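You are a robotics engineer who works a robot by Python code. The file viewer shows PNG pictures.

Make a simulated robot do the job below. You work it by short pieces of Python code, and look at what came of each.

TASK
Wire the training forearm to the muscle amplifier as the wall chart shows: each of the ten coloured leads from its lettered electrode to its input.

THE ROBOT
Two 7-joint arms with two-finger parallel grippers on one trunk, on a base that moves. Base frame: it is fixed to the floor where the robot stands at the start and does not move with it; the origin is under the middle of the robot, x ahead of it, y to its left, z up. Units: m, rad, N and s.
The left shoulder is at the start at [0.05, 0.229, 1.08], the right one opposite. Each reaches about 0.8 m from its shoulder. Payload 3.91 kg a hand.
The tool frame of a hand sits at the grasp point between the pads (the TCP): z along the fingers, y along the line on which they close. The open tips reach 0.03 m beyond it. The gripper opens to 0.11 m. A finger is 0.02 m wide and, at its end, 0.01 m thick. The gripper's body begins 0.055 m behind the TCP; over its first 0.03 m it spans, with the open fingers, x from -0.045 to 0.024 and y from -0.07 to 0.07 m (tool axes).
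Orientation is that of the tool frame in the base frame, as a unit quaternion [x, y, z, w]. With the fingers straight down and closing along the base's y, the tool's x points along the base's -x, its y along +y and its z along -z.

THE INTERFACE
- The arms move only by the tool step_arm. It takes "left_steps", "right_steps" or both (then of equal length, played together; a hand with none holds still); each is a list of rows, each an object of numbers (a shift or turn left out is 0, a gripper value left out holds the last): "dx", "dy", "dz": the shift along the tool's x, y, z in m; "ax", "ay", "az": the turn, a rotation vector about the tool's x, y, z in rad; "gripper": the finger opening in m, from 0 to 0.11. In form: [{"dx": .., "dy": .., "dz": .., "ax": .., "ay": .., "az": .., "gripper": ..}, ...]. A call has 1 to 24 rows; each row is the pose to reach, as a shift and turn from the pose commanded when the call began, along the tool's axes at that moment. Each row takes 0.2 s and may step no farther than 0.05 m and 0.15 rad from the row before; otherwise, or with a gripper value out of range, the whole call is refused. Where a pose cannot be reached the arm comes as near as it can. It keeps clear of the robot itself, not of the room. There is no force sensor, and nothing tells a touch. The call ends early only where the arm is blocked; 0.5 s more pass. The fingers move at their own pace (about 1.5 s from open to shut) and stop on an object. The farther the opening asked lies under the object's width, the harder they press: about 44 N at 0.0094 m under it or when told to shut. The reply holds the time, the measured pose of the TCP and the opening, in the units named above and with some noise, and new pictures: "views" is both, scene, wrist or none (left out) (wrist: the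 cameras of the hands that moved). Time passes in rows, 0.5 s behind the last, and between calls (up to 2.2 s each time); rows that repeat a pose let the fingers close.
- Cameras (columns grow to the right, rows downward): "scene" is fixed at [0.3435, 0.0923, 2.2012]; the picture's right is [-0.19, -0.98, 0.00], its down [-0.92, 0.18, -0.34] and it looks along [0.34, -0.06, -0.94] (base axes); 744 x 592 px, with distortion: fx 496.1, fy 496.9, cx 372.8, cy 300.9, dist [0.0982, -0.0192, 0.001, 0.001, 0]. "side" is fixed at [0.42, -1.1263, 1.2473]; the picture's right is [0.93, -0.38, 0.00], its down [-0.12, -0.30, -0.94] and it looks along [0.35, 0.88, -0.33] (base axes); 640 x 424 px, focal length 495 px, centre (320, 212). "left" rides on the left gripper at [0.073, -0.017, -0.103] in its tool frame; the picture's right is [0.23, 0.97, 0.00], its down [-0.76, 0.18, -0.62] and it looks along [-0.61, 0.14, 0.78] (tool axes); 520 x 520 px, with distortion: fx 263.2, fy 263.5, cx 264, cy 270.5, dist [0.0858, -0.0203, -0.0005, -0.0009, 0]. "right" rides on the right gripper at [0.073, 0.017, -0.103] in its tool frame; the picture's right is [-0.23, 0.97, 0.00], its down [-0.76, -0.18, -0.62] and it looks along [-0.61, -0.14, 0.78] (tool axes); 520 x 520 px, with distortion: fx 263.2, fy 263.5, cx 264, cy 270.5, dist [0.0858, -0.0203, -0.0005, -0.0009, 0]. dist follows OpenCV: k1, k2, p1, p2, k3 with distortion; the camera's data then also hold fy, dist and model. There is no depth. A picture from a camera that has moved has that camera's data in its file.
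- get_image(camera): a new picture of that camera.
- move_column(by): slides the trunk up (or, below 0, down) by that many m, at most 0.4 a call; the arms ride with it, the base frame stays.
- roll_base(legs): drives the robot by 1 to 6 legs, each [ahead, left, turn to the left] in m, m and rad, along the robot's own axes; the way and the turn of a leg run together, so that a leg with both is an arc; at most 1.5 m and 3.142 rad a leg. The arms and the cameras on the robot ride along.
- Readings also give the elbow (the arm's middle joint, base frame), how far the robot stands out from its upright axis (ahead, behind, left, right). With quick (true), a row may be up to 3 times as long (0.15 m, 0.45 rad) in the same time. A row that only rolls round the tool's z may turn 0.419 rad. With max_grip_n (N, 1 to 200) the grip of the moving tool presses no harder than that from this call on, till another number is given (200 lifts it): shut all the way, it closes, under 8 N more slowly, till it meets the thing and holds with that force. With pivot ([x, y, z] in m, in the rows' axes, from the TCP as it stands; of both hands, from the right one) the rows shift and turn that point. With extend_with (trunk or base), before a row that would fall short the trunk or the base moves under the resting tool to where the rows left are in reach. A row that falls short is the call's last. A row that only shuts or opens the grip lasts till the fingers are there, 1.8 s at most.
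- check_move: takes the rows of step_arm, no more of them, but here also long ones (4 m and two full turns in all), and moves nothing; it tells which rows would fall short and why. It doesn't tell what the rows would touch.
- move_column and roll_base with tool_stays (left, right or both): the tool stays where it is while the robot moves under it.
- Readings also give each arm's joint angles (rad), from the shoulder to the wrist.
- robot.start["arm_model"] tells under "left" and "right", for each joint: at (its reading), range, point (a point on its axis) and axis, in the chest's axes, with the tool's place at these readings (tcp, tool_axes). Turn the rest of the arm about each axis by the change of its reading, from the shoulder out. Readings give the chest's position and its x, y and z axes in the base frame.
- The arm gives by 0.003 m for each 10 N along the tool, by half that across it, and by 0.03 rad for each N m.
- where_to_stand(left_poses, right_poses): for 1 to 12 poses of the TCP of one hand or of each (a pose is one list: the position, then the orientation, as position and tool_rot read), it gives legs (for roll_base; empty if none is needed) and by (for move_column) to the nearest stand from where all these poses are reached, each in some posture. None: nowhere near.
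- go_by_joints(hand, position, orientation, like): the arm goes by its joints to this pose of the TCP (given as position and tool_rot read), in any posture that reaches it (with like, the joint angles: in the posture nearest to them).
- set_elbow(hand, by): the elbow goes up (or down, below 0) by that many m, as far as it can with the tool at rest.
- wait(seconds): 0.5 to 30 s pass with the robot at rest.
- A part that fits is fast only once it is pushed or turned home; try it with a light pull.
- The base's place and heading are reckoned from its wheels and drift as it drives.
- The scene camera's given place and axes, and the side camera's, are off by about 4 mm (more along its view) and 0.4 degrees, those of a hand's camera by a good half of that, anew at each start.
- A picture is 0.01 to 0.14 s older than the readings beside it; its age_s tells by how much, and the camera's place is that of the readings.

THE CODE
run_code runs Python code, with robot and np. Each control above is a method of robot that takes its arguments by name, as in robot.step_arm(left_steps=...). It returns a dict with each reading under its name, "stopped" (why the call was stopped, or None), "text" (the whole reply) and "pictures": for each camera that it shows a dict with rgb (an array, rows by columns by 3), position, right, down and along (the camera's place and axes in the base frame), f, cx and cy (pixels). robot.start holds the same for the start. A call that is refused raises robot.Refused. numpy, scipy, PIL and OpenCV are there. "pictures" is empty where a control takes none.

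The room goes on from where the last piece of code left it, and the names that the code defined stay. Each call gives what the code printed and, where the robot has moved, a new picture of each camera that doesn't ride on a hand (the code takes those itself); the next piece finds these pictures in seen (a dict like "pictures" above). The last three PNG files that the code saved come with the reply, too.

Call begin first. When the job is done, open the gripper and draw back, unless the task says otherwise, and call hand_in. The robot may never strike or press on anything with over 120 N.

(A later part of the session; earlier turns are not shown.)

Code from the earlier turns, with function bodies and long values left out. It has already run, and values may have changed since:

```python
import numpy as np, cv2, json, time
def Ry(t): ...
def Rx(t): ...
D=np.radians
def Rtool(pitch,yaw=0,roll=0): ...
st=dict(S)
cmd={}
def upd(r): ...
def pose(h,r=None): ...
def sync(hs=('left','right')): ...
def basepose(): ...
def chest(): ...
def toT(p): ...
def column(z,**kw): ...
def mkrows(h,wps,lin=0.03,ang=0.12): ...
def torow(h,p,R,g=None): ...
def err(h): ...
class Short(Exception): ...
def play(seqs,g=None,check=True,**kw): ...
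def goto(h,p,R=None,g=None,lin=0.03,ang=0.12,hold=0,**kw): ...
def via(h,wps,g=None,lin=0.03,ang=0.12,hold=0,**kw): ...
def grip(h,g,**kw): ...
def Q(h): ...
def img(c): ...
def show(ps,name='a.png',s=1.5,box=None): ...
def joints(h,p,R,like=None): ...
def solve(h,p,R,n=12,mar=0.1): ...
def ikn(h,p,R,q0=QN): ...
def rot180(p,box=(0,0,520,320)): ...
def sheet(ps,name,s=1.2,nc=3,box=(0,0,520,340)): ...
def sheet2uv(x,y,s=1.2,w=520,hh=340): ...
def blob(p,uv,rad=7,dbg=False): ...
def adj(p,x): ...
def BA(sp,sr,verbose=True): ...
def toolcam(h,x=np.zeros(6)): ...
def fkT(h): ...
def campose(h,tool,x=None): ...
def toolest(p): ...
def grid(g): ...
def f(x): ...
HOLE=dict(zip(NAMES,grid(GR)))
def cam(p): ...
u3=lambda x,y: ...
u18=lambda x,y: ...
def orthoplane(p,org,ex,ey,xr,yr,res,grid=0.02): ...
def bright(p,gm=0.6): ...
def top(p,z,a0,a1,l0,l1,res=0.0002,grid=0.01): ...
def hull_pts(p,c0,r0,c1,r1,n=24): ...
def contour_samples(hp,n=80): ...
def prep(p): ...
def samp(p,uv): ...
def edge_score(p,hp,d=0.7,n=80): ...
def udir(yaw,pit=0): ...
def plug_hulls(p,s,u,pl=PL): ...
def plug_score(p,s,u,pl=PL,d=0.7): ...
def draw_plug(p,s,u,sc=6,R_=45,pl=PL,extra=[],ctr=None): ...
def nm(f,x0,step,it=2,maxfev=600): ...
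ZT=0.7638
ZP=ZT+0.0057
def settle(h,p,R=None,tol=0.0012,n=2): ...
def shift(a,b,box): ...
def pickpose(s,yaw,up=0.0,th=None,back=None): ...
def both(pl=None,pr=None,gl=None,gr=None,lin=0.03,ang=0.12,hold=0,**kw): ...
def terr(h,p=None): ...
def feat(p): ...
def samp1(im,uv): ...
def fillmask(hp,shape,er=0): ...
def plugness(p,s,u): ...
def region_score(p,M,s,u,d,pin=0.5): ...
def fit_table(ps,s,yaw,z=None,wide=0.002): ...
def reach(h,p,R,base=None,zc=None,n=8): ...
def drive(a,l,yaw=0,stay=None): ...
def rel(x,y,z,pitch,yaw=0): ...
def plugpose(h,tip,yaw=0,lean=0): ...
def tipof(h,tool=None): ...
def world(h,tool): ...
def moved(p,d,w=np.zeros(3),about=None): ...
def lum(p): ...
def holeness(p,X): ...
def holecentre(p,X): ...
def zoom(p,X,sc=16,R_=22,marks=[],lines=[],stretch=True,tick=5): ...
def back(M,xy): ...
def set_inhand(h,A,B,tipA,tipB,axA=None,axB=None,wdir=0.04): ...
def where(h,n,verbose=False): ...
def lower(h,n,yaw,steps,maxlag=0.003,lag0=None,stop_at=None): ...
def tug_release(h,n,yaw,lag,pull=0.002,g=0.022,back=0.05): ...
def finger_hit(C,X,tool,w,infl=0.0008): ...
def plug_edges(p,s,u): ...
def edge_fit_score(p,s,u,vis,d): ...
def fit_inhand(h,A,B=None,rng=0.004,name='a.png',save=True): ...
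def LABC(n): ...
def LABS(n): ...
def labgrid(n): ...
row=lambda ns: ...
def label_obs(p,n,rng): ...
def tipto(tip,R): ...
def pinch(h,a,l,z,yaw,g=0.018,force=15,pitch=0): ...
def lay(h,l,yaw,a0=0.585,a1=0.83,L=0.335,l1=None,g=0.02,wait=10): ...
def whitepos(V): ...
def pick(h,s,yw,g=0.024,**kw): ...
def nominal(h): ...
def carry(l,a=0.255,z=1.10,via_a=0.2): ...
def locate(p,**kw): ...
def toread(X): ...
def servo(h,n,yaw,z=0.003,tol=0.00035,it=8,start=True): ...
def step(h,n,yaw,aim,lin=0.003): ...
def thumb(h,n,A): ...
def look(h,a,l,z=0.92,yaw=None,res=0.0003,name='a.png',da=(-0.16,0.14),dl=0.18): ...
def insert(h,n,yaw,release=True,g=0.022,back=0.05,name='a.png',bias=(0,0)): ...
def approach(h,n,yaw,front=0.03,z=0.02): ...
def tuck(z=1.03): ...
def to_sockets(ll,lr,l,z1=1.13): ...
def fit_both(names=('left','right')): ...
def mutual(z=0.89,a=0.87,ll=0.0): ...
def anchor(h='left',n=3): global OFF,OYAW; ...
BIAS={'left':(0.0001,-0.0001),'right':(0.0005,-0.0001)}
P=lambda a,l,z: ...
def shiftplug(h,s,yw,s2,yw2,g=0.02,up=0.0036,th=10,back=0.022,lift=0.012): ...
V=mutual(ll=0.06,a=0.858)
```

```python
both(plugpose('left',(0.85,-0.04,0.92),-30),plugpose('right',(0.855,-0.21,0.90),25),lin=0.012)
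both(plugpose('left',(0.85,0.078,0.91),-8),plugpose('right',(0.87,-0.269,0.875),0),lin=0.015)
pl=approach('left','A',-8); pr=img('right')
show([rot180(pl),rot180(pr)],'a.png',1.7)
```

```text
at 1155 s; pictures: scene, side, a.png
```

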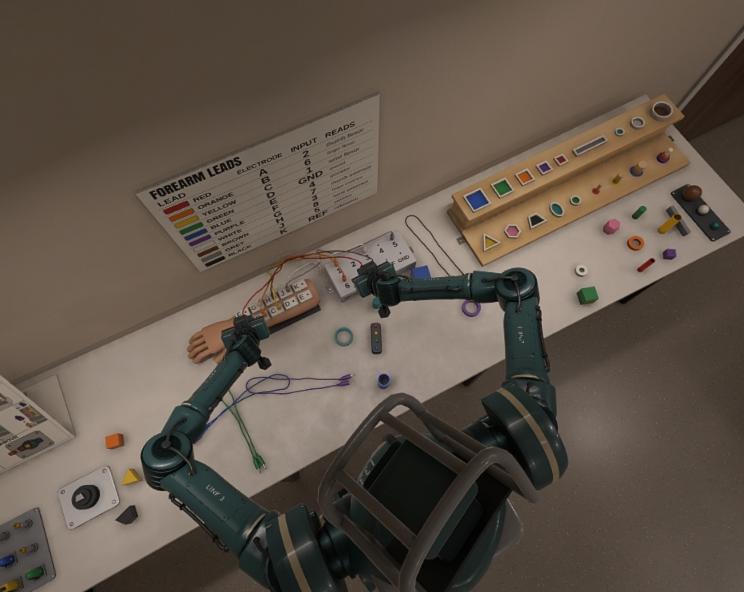

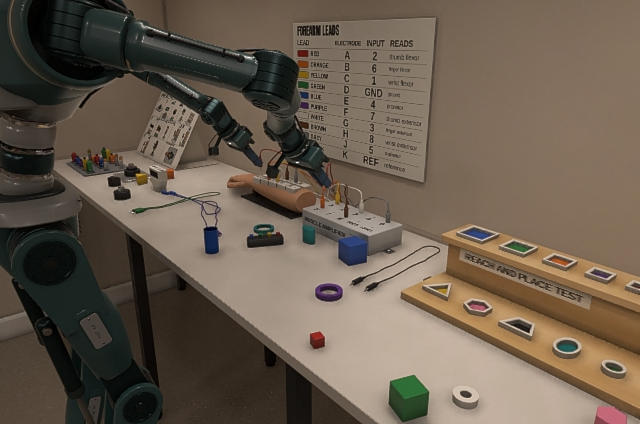

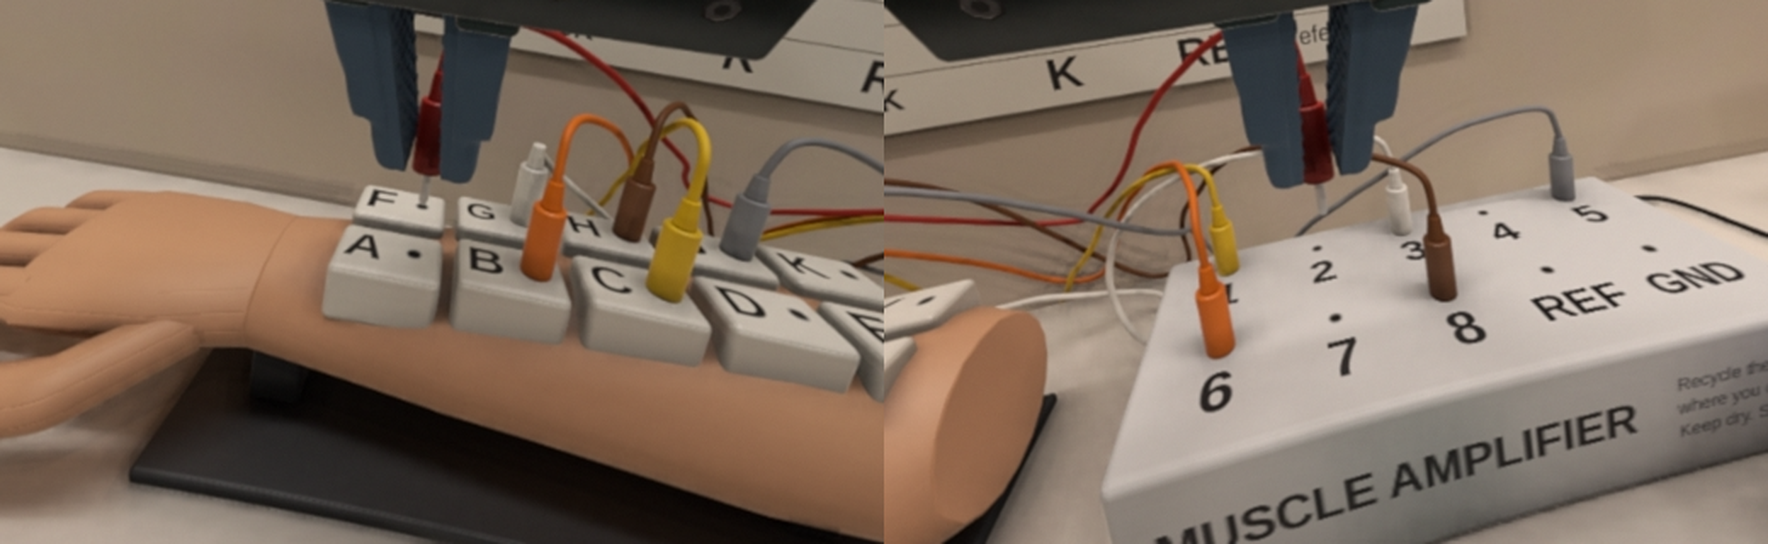

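```python
insert('left','A',-8,bias=BIAS['left'],name='b.png')
goto('left',(0.76,0.12,0.97),Rtool(30,-10),lin=0.02)
H=toread(HOLE['2'])
via('right',[plugpose('right',H+[-0.07,0,0.035],0),plugpose('right',H+[-0.03,0,0.022],0),plugpose('right',H+[0,0,0.018],0)],lin=0.01,hold=1)
show([rot180(img('left')),rot180(img('right'))],'a.png',1.7)
```

```text
hover [-0.0529  0.8457  5.0496] 8
  hover [1.1594 0.4453 4.333 ] 7
  hover [ 0.4714 -0.4262  3.2542] 8
  down [-0.0852  0.0982  2.1683] lag [-0.1852  0.1982  0.9683]
  down [0.0913 0.3065 0.3903] lag [-0.0087  0.4065  0.9903]
  down [ 0.7733 -0.1787 -0.8268] lag [ 0.6733 -0.0787  1.1732]
  down [ 0.4035 -0.5832 -0.7885] lag [ 0.3035 -0.4832  2.4115]
  down [-0.361   0.6257 -2.2986] lag [-0.461   0.7257  1.9014]
  down [-0.363   0.6046 -2.8956] lag [-0.463   0.7046  1.6044]
  push (depth/lag) -5.9/1.6 -7.4/3.1 -8.7/4.8 -9.1/5.9 -10.0/6.5 -13.2/4.8 -13.9/5.6 -13.8/7.2 side [-0.0534  0.4479]
  pulled: tip [  0.2039   0.3543 -13.9364] lag [ 0.3854  0.052  -2.1497]
at 1174 s; pictures: scene, side, b.png, a.png
```

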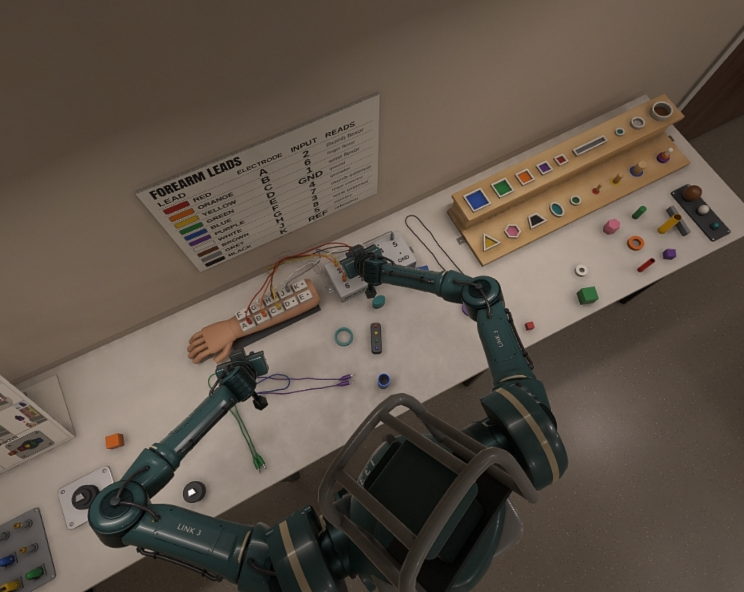

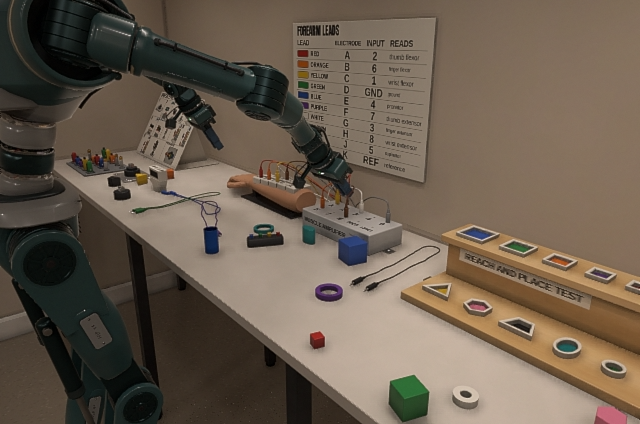

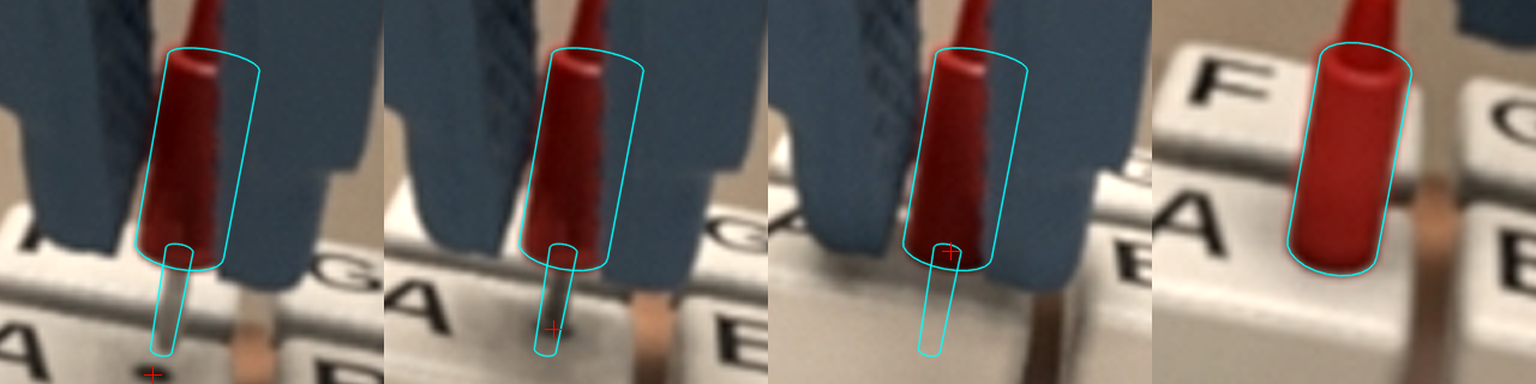

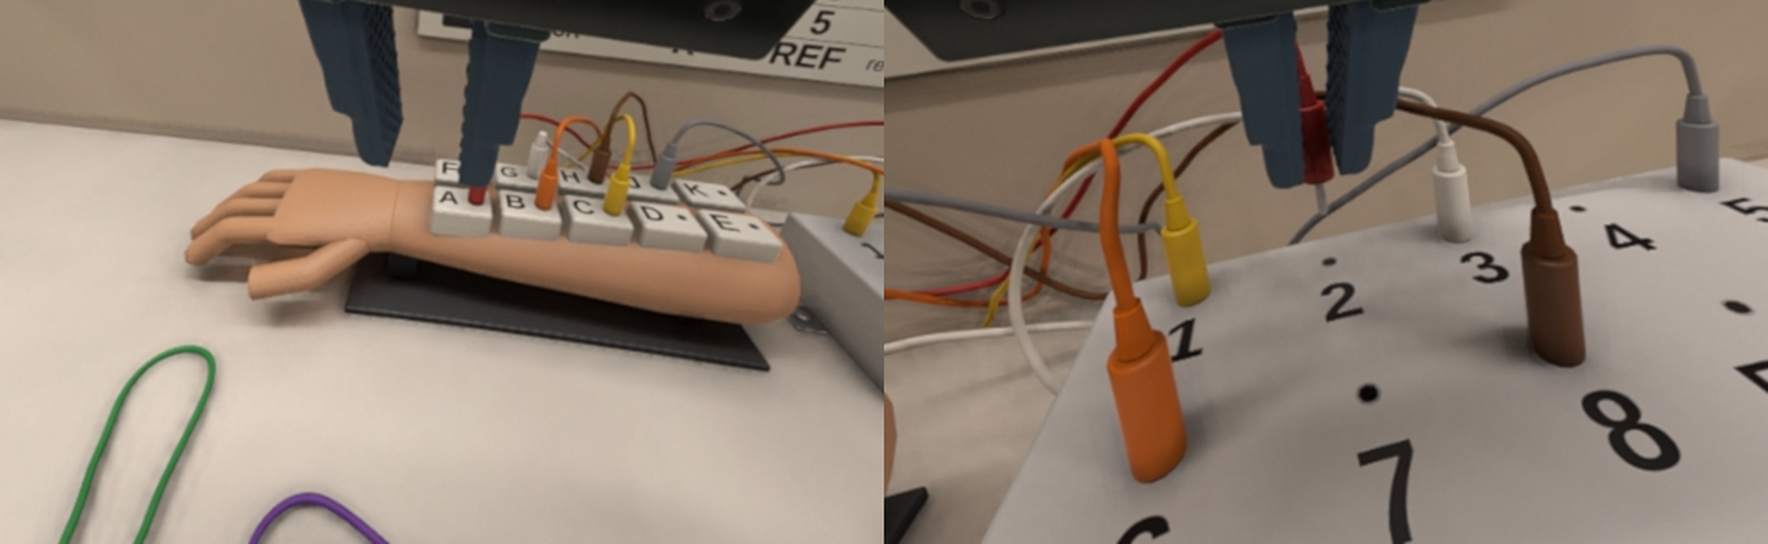

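```python
insert('right','2',0,bias=BIAS['right'],name='b.png')
goto('right',(0.80,-0.28,0.98),Rtool(30,0),lin=0.015)
show([rot180(img('left')),rot180(img('right'))],'a.png',1.7)
```

```text
hover [-0.5528 -0.7996  5.6556] 8
  hover [-0.0877  0.1986  3.5276] 7
  hover [-0.0104  0.5464  3.1812] 5
  down [0.4686 0.3349 2.064 ] lag [-0.0314  0.4349  0.864 ]
  down [ 1.3452  0.1279 -0.2303] lag [0.8452 0.2279 0.3697]
  down [ 1.8377  0.0387 -0.8842] lag [1.3377 0.1387 1.1158]
  down [ 1.344  -0.207  -1.5311] lag [ 0.844  -0.107   1.6689]
  down [ 0.383   0.039  -3.0469] lag [-0.117   0.139   1.1531]
  push (depth/lag) -5.9/1.6 -7.9/2.6 -9.2/4.3 -10.1/4.9 -12.4/4.1 -13.9/4.1 -14.2/5.3 -15.0/6.0 -14.0/8.5 side [0.6036 0.0617]
  pulled: tip [  0.4818   0.0389 -14.1871] lag [ 0.2902  0.0194 -2.1772]
at 1189 s; pictures: scene, side, b.png, a.png
```

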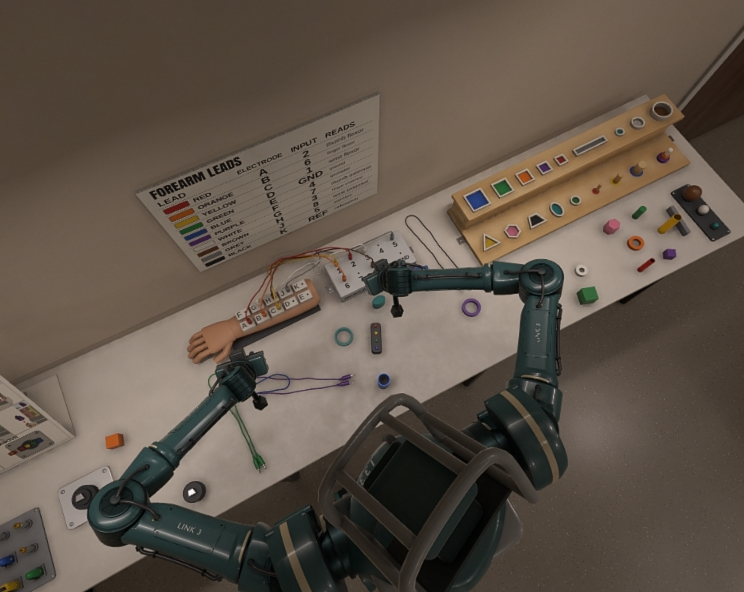

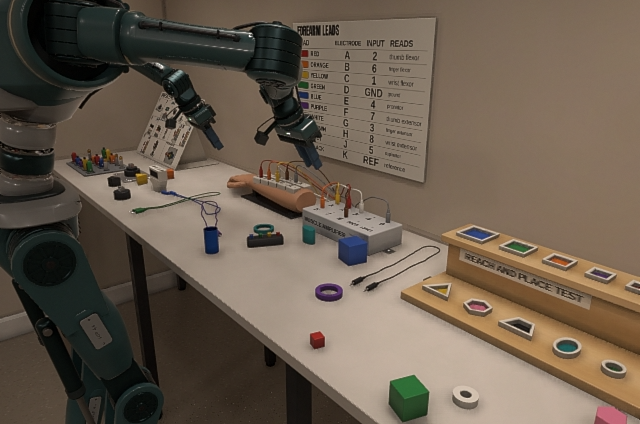

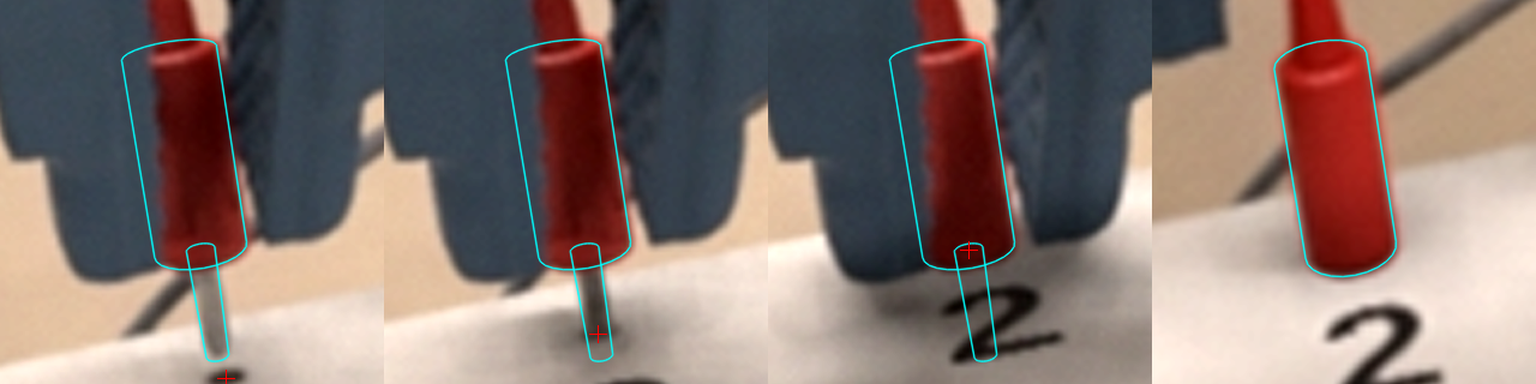

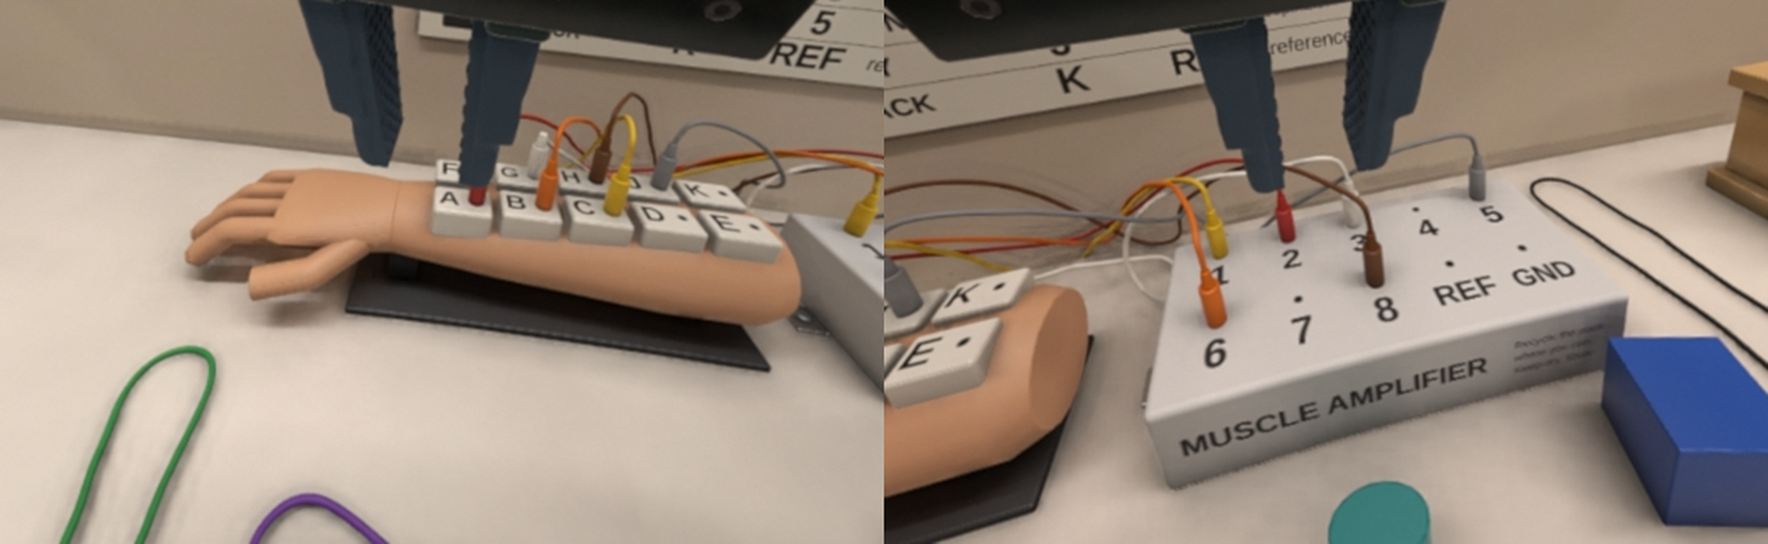

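```python
goto('right',*rel(0.42,-0.25,1.03,0),g=0.11)
goto('left',(0.76,0.09,0.98),Rtool(0,-10),g=0.11)
V=look('left',0.74,0.085,z=0.95,da=(-0.17,0.10),dl=0.22,res=0.0003); show([rot180(V)],'b.png',2.2)
```

```text
at 1194 s; pictures: scene, side, a.png, b.png
```

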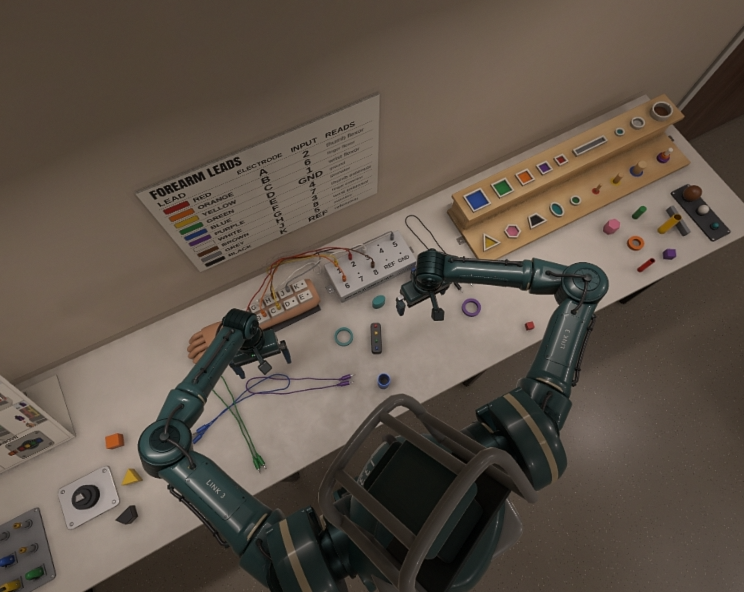

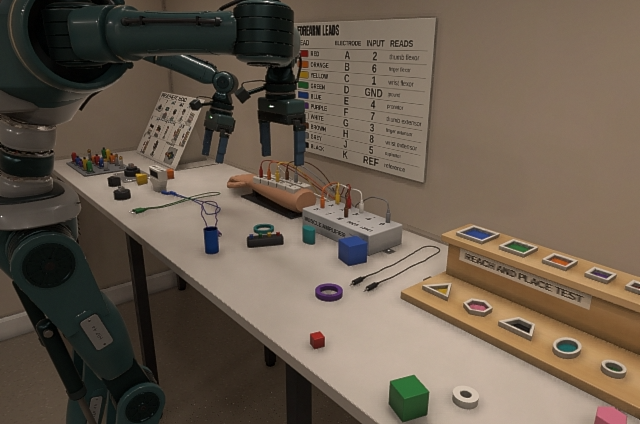

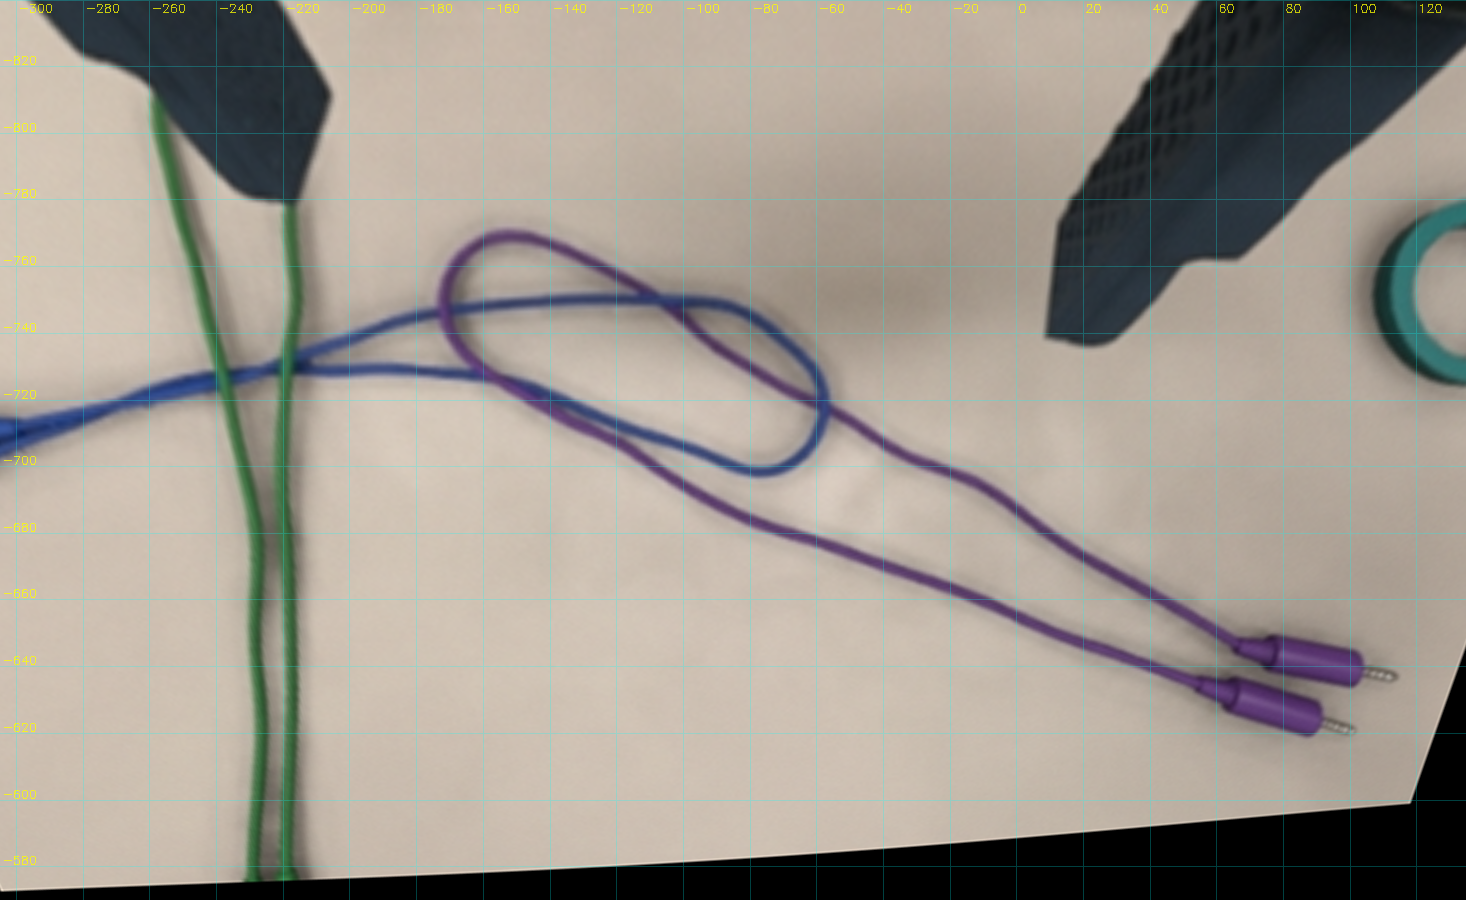

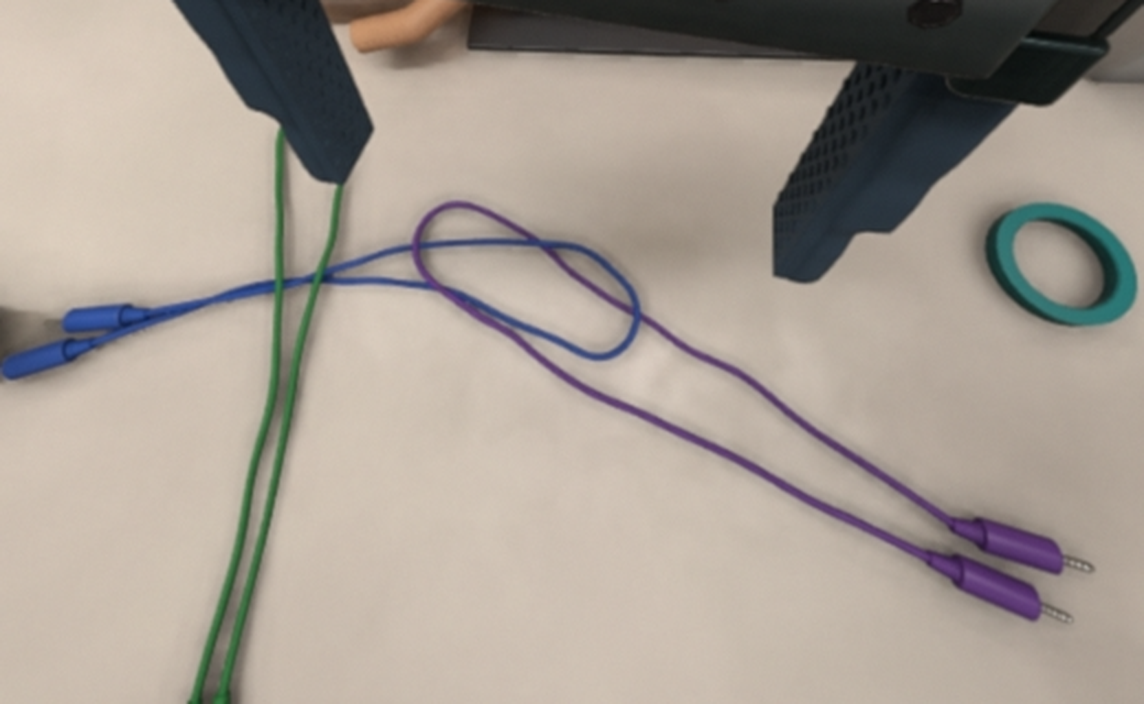

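```python
Rg=Rtool(0,-80); grip('left',0.013)
goto('left',tipto((0.769,0.153,ZT+0.10),Rg),Rg,g=0.013,lin=0.02)
goto('left',tipto((0.769,0.153,ZT+0.035),Rg),Rg,g=0.013,hold=2); V=cam(img('left'))
show([top(V,ZT+0.0015,0.70,0.81,0.08,0.22,res=0.00015,grid=0.01)],'a.png',1); print(V['tool'][0],cmd['left'][0])
```

```text
[0.7727 0.1524 0.8241] [0.769  0.153  0.8256]
at 1199 s; pictures: scene, side, a.png
```

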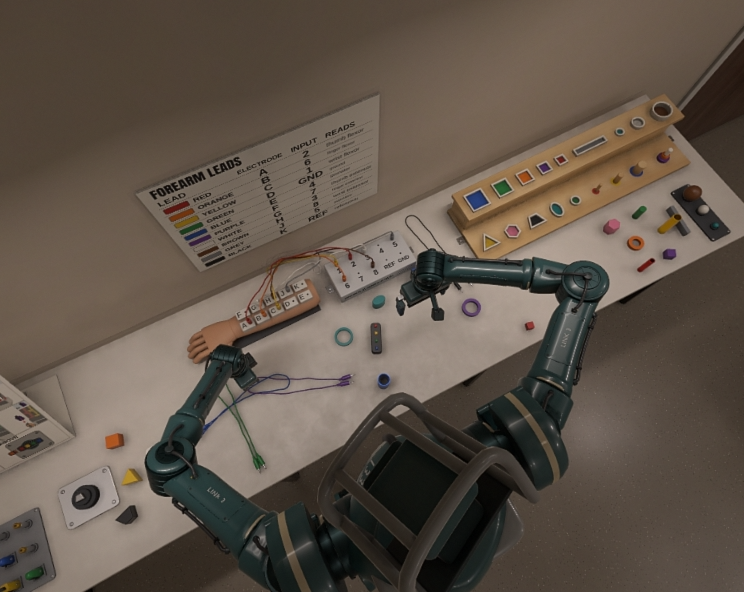

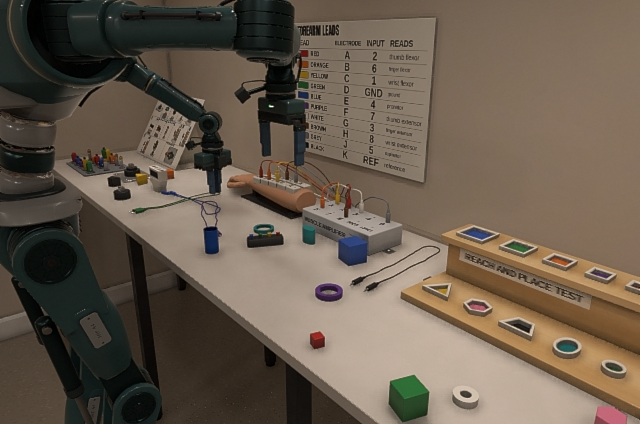

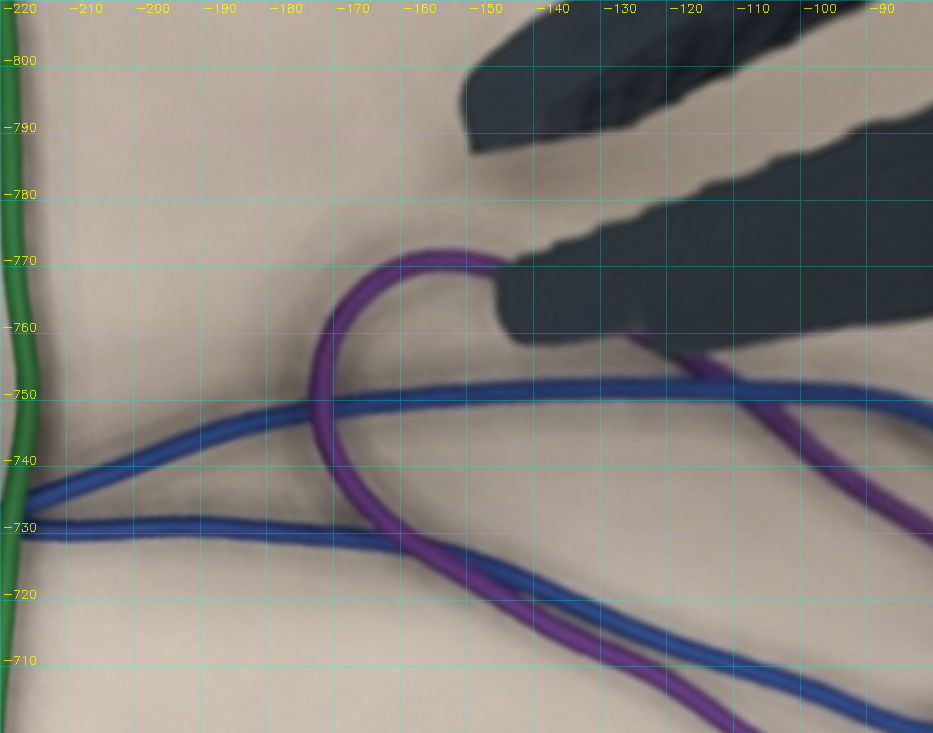

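```python
def pinch2(h,a,l,z,yaw,g=0.018,force=15,pitch=0):
    R=Rtool(pitch,yaw); t=np.array((a,l,z))
    goto(h,tipto(t+[0,0,0.035],R),R,g=g,hold=1,lin=0.02)
    goto(h,tipto(t+[0,0,0.009],R),lin=0.012,hold=2); e=toolest(img(h))[0]-cmd[h][0]; e[2]=0
    goto(h,tipto(t-0.8*e,R),lin=0.004,hold=1); p=img(h); print('e',e*1000,'left',(toolest(p)[0]-tipto(t,R))*1000)
    grip(h,0.0,max_grip_n=force); print('width',st[h+'_width']); return R,p
Rg,p=pinch2('left',0.7718,0.154,ZT-0.0002,-82,g=0.013)
P=lambda a,l,z:(tipto((a,l,z),Rg),Rg)
if st['left_width']>0.002:
    via('left',[P(0.770,0.150,ZT+0.025),P(0.755,0.12,ZT+0.09),P(0.735,0.08,ZT+0.15)],lin=0.008,hold=2)
show([rot180(p),rot180(img('left'))],'a.png',1.5); Sd=img('side'); show([Sd],'b.png',4,box=(120,100,320,280))
```

```text
e [ 3.7791 -0.154   0.    ] left [0.2506 2.2666 1.6301]
width 0.002
at 1203 s; pictures: scene, side, a.png, b.png
```

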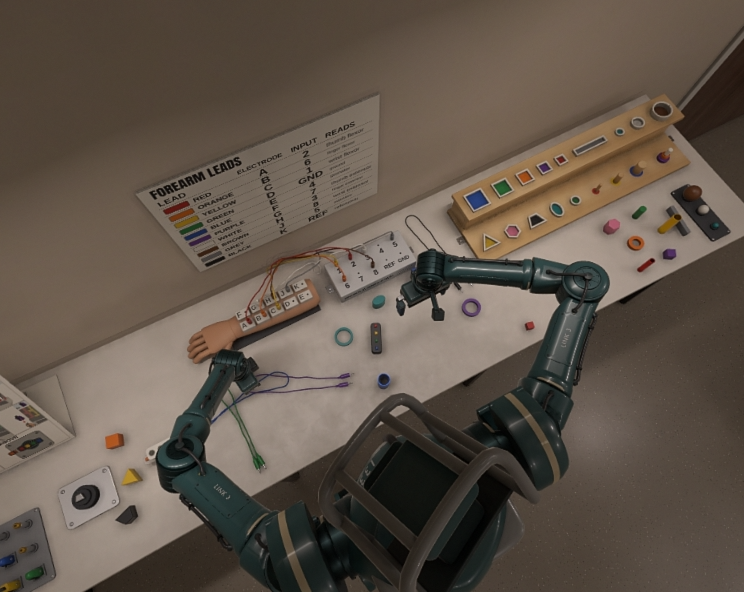

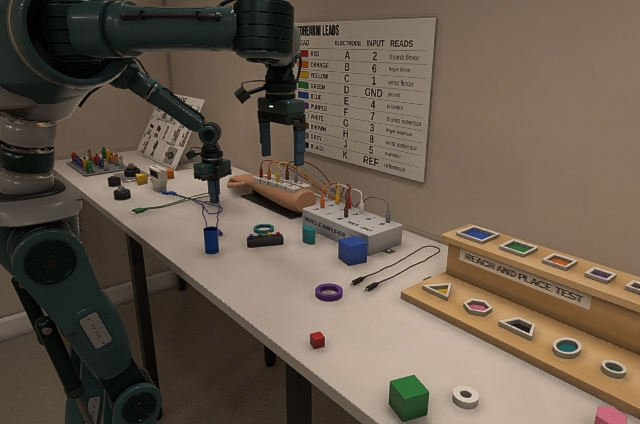

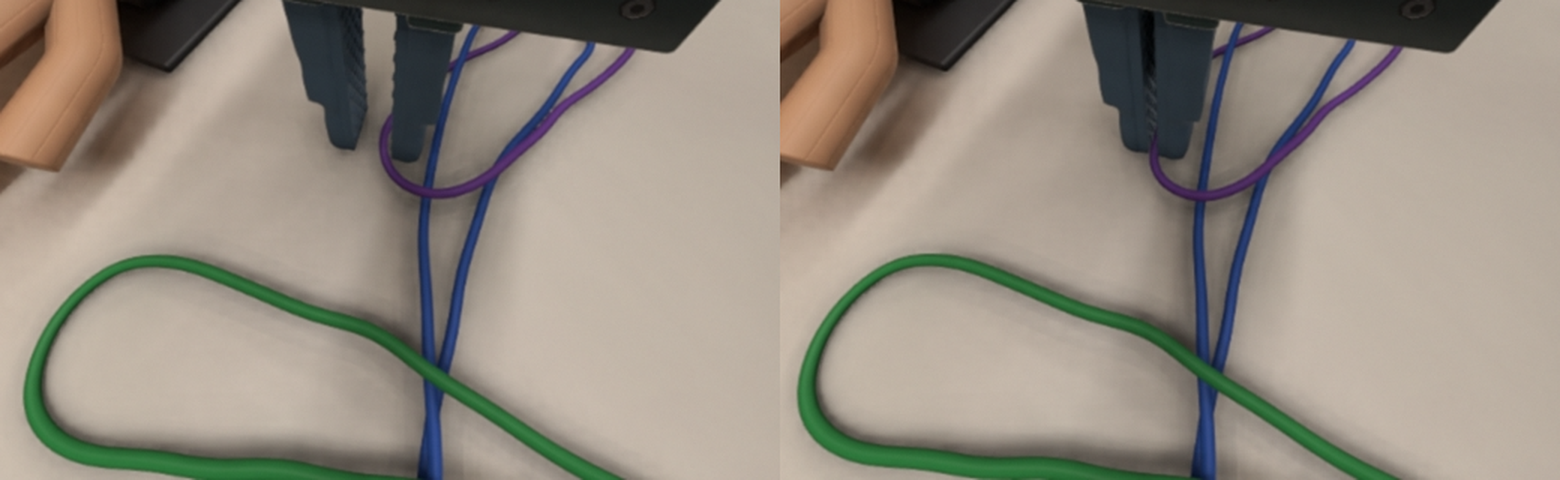

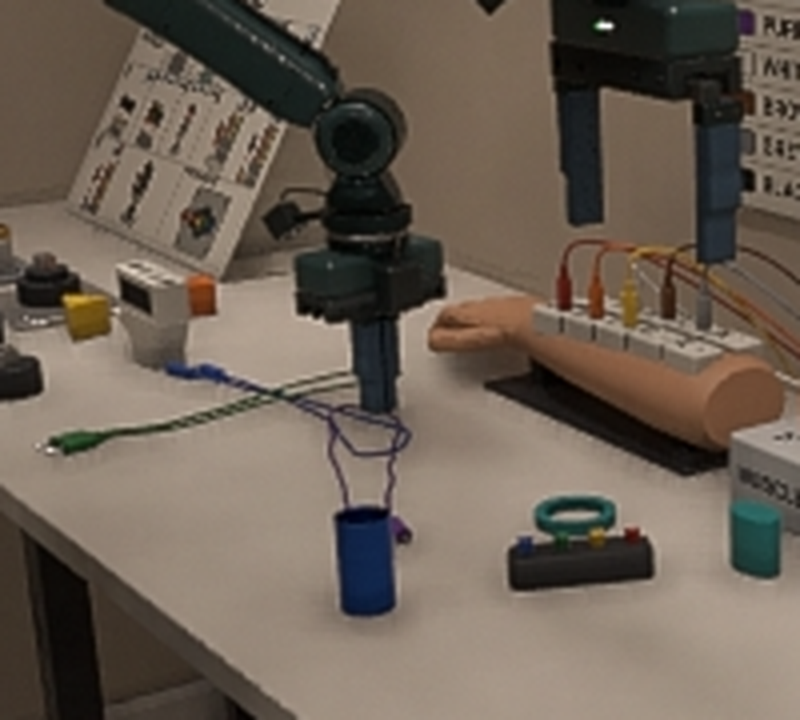

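```python
via('left',[P(0.770,0.150,ZT+0.025),P(0.755,0.12,ZT+0.09),P(0.735,0.08,ZT+0.15)],lin=0.008,hold=2)
p1=img('left'); Sd=img('side'); print(st['left_width'])
via('left',[P(0.72,0.03,ZT+0.19),P(0.71,-0.02,ZT+0.21)],lin=0.008,hold=2)
p2=img('left'); Sd2=img('side'); print(st['left_width'])
show([rot180(p1),rot180(p2)],'a.png',1.5); show([Sd,Sd2],'b.png',4,box=(120,100,320,280))
```

```text
0.0028
0.0028
at 1212 s; pictures: scene, side, a.png, b.png
```

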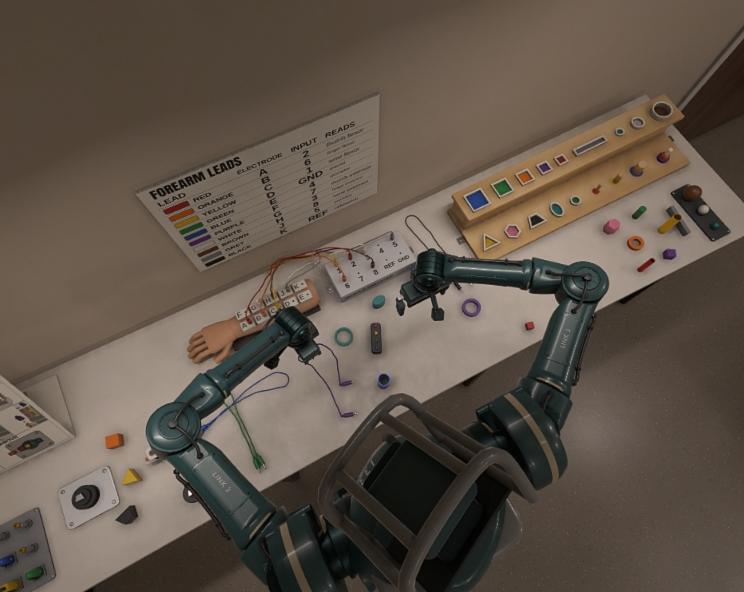

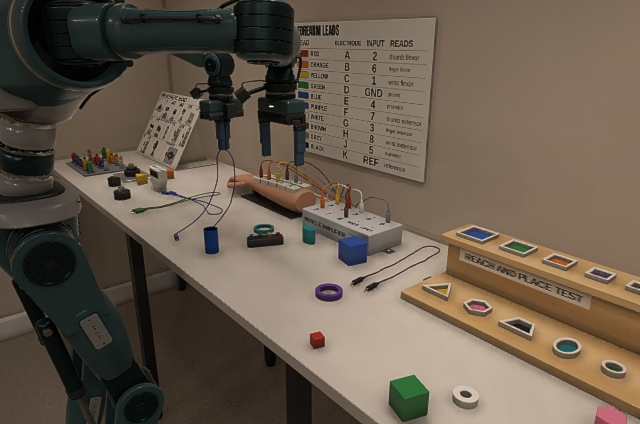

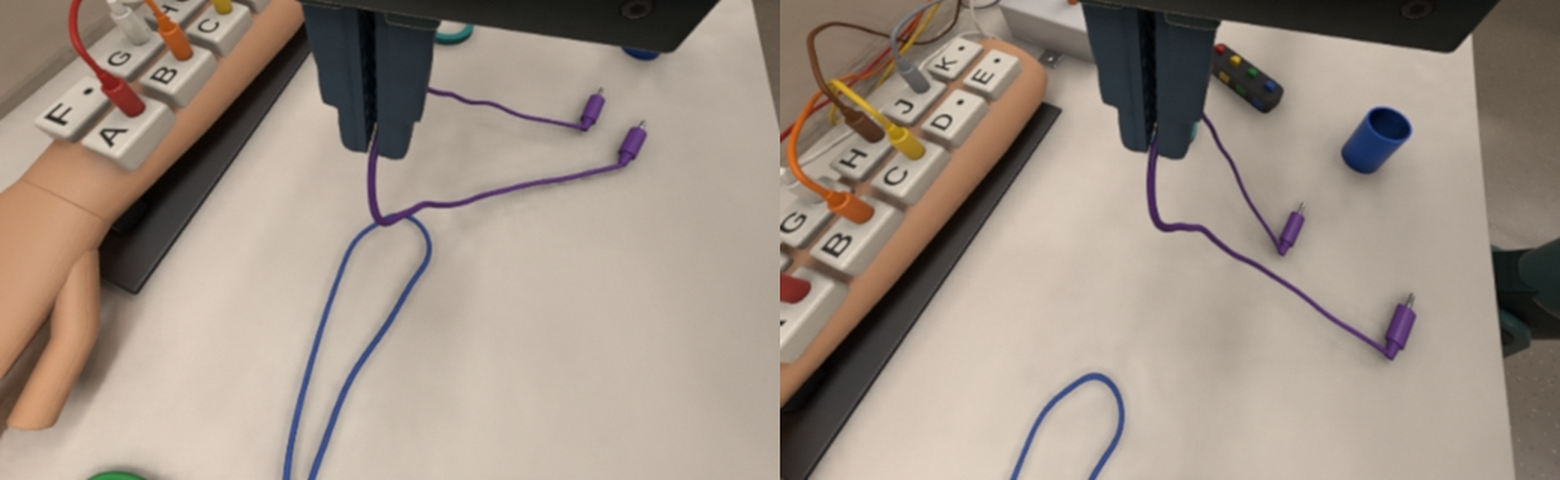

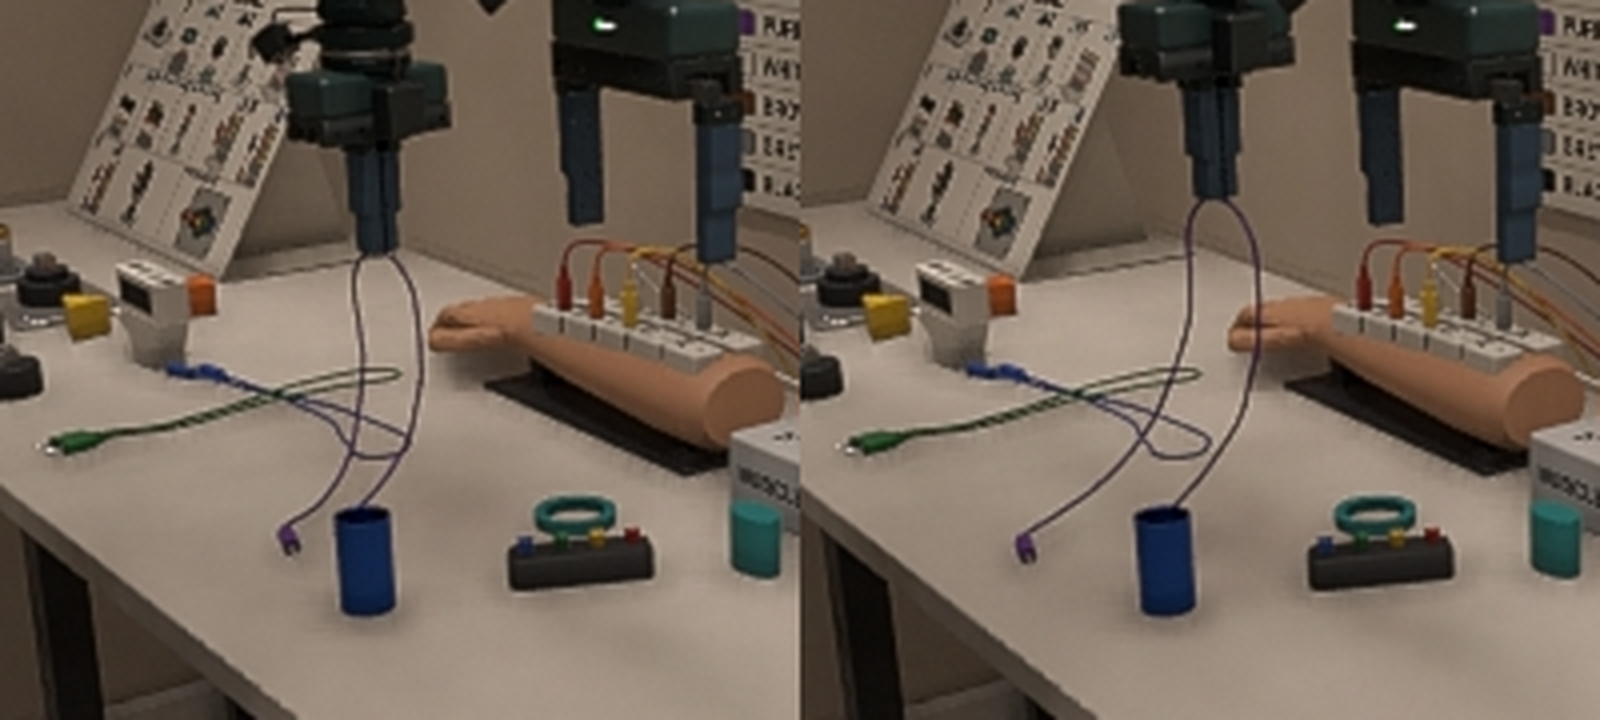

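```python
via('left',[P(0.75,-0.02,ZT+0.16),P(0.785,-0.015,ZT+0.09),P(0.80,-0.012,ZT+0.04),P(0.80,-0.012,ZT+0.008)],lin=0.007,hold=3)
grip('left',0.02); goto('left',*P(0.79,-0.012,ZT+0.14),lin=0.02)
V=look('left',0.66,-0.02,z=0.96,da=(-0.2,0.14),dl=0.19)
```

```text
at 1226 s; pictures: scene, side, a.png
```

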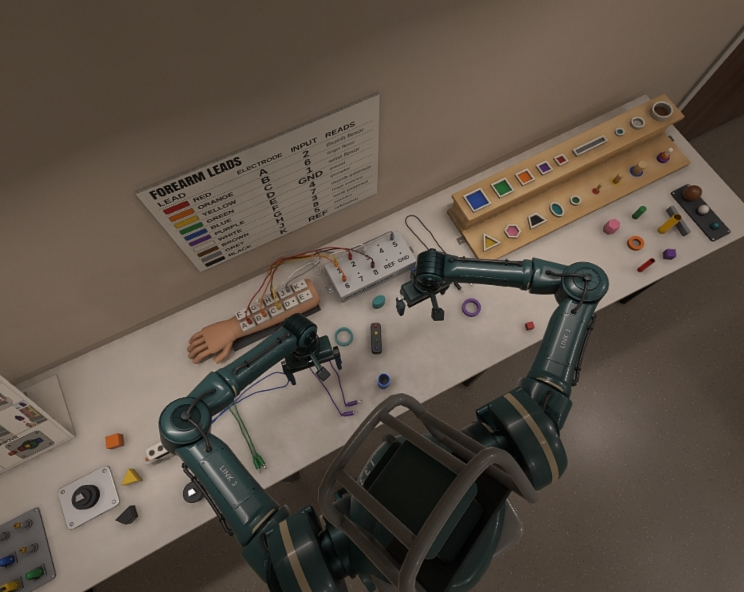

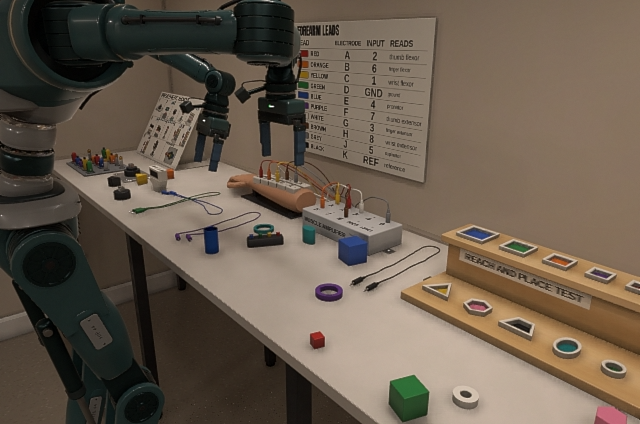

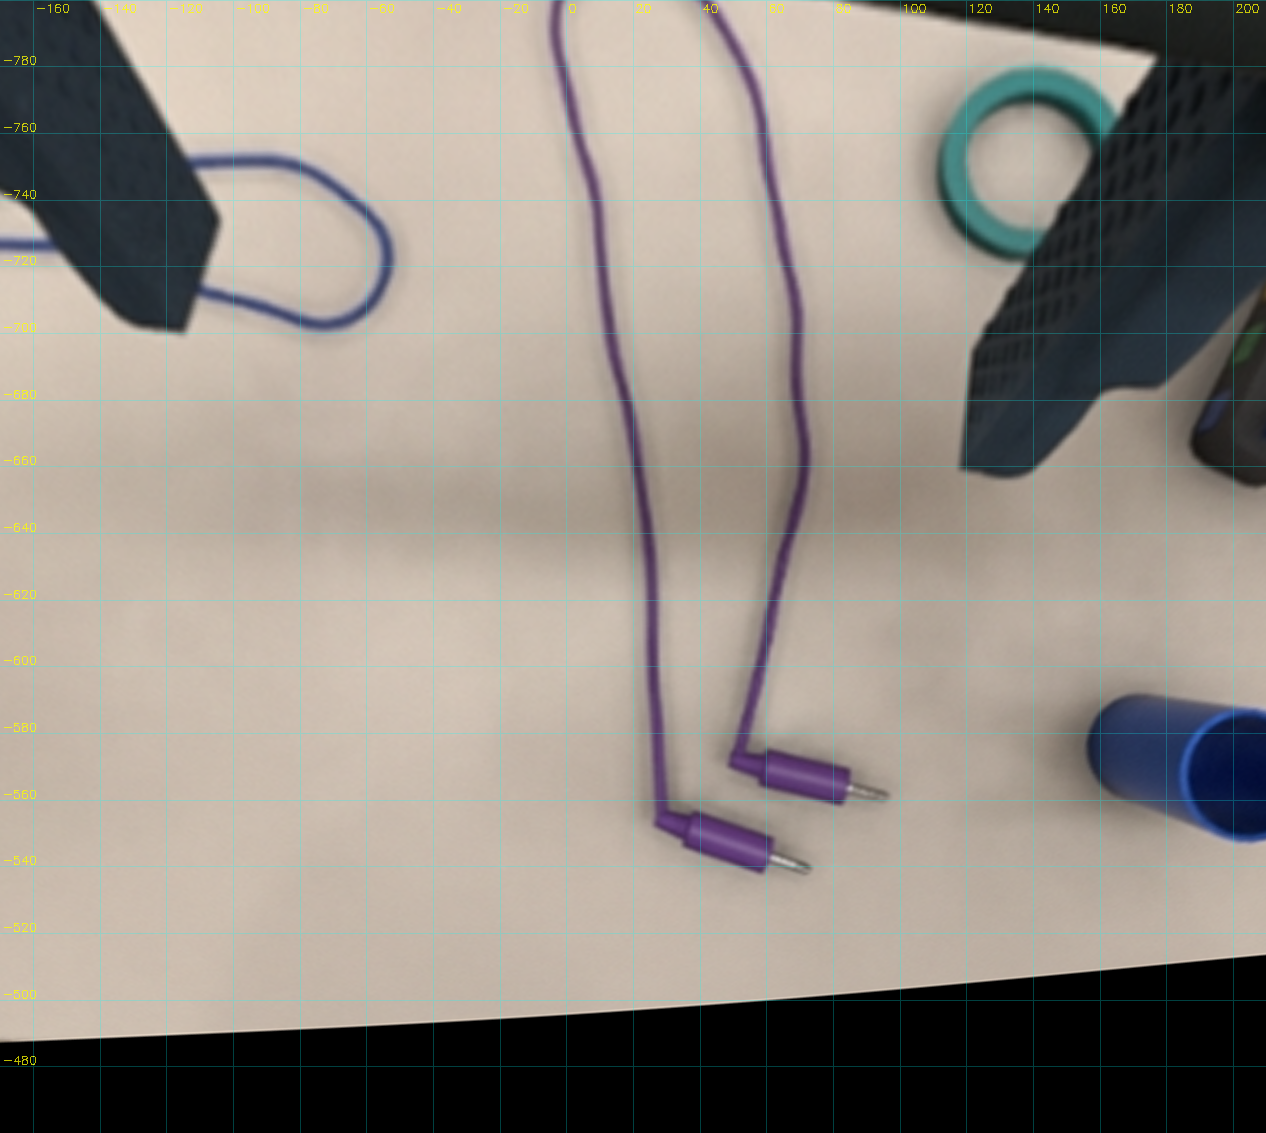

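```python
goto('left',*rel(0.42,0.36,1.05,0)); drive(0.21,0.0,0)
for s,y in(((0.543,-0.0605),253),((0.535,0.03),180)): print(reach('right',*pickpose(s,D(y),0.0036,th=10,back=0.022)))
goto('right',(0.57,-0.06,0.92),Rtool(-10,50),g=0.11,hold=1); V=cam(img('right'))
show([top(V,ZP,0.48,0.68,-0.2,0.06,res=0.0003,grid=0.02)],'a.png',1)
```

```text
base [ 0.2058  0.0027 -0.0157] 1.261
[ 1.12  0.2  -1.95  1.54  1.14 -1.3   0.23]
[ 1.01  0.08 -1.78  1.33  1.24 -1.26  1.32]
at 1232 s; pictures: scene, side, a.png
```

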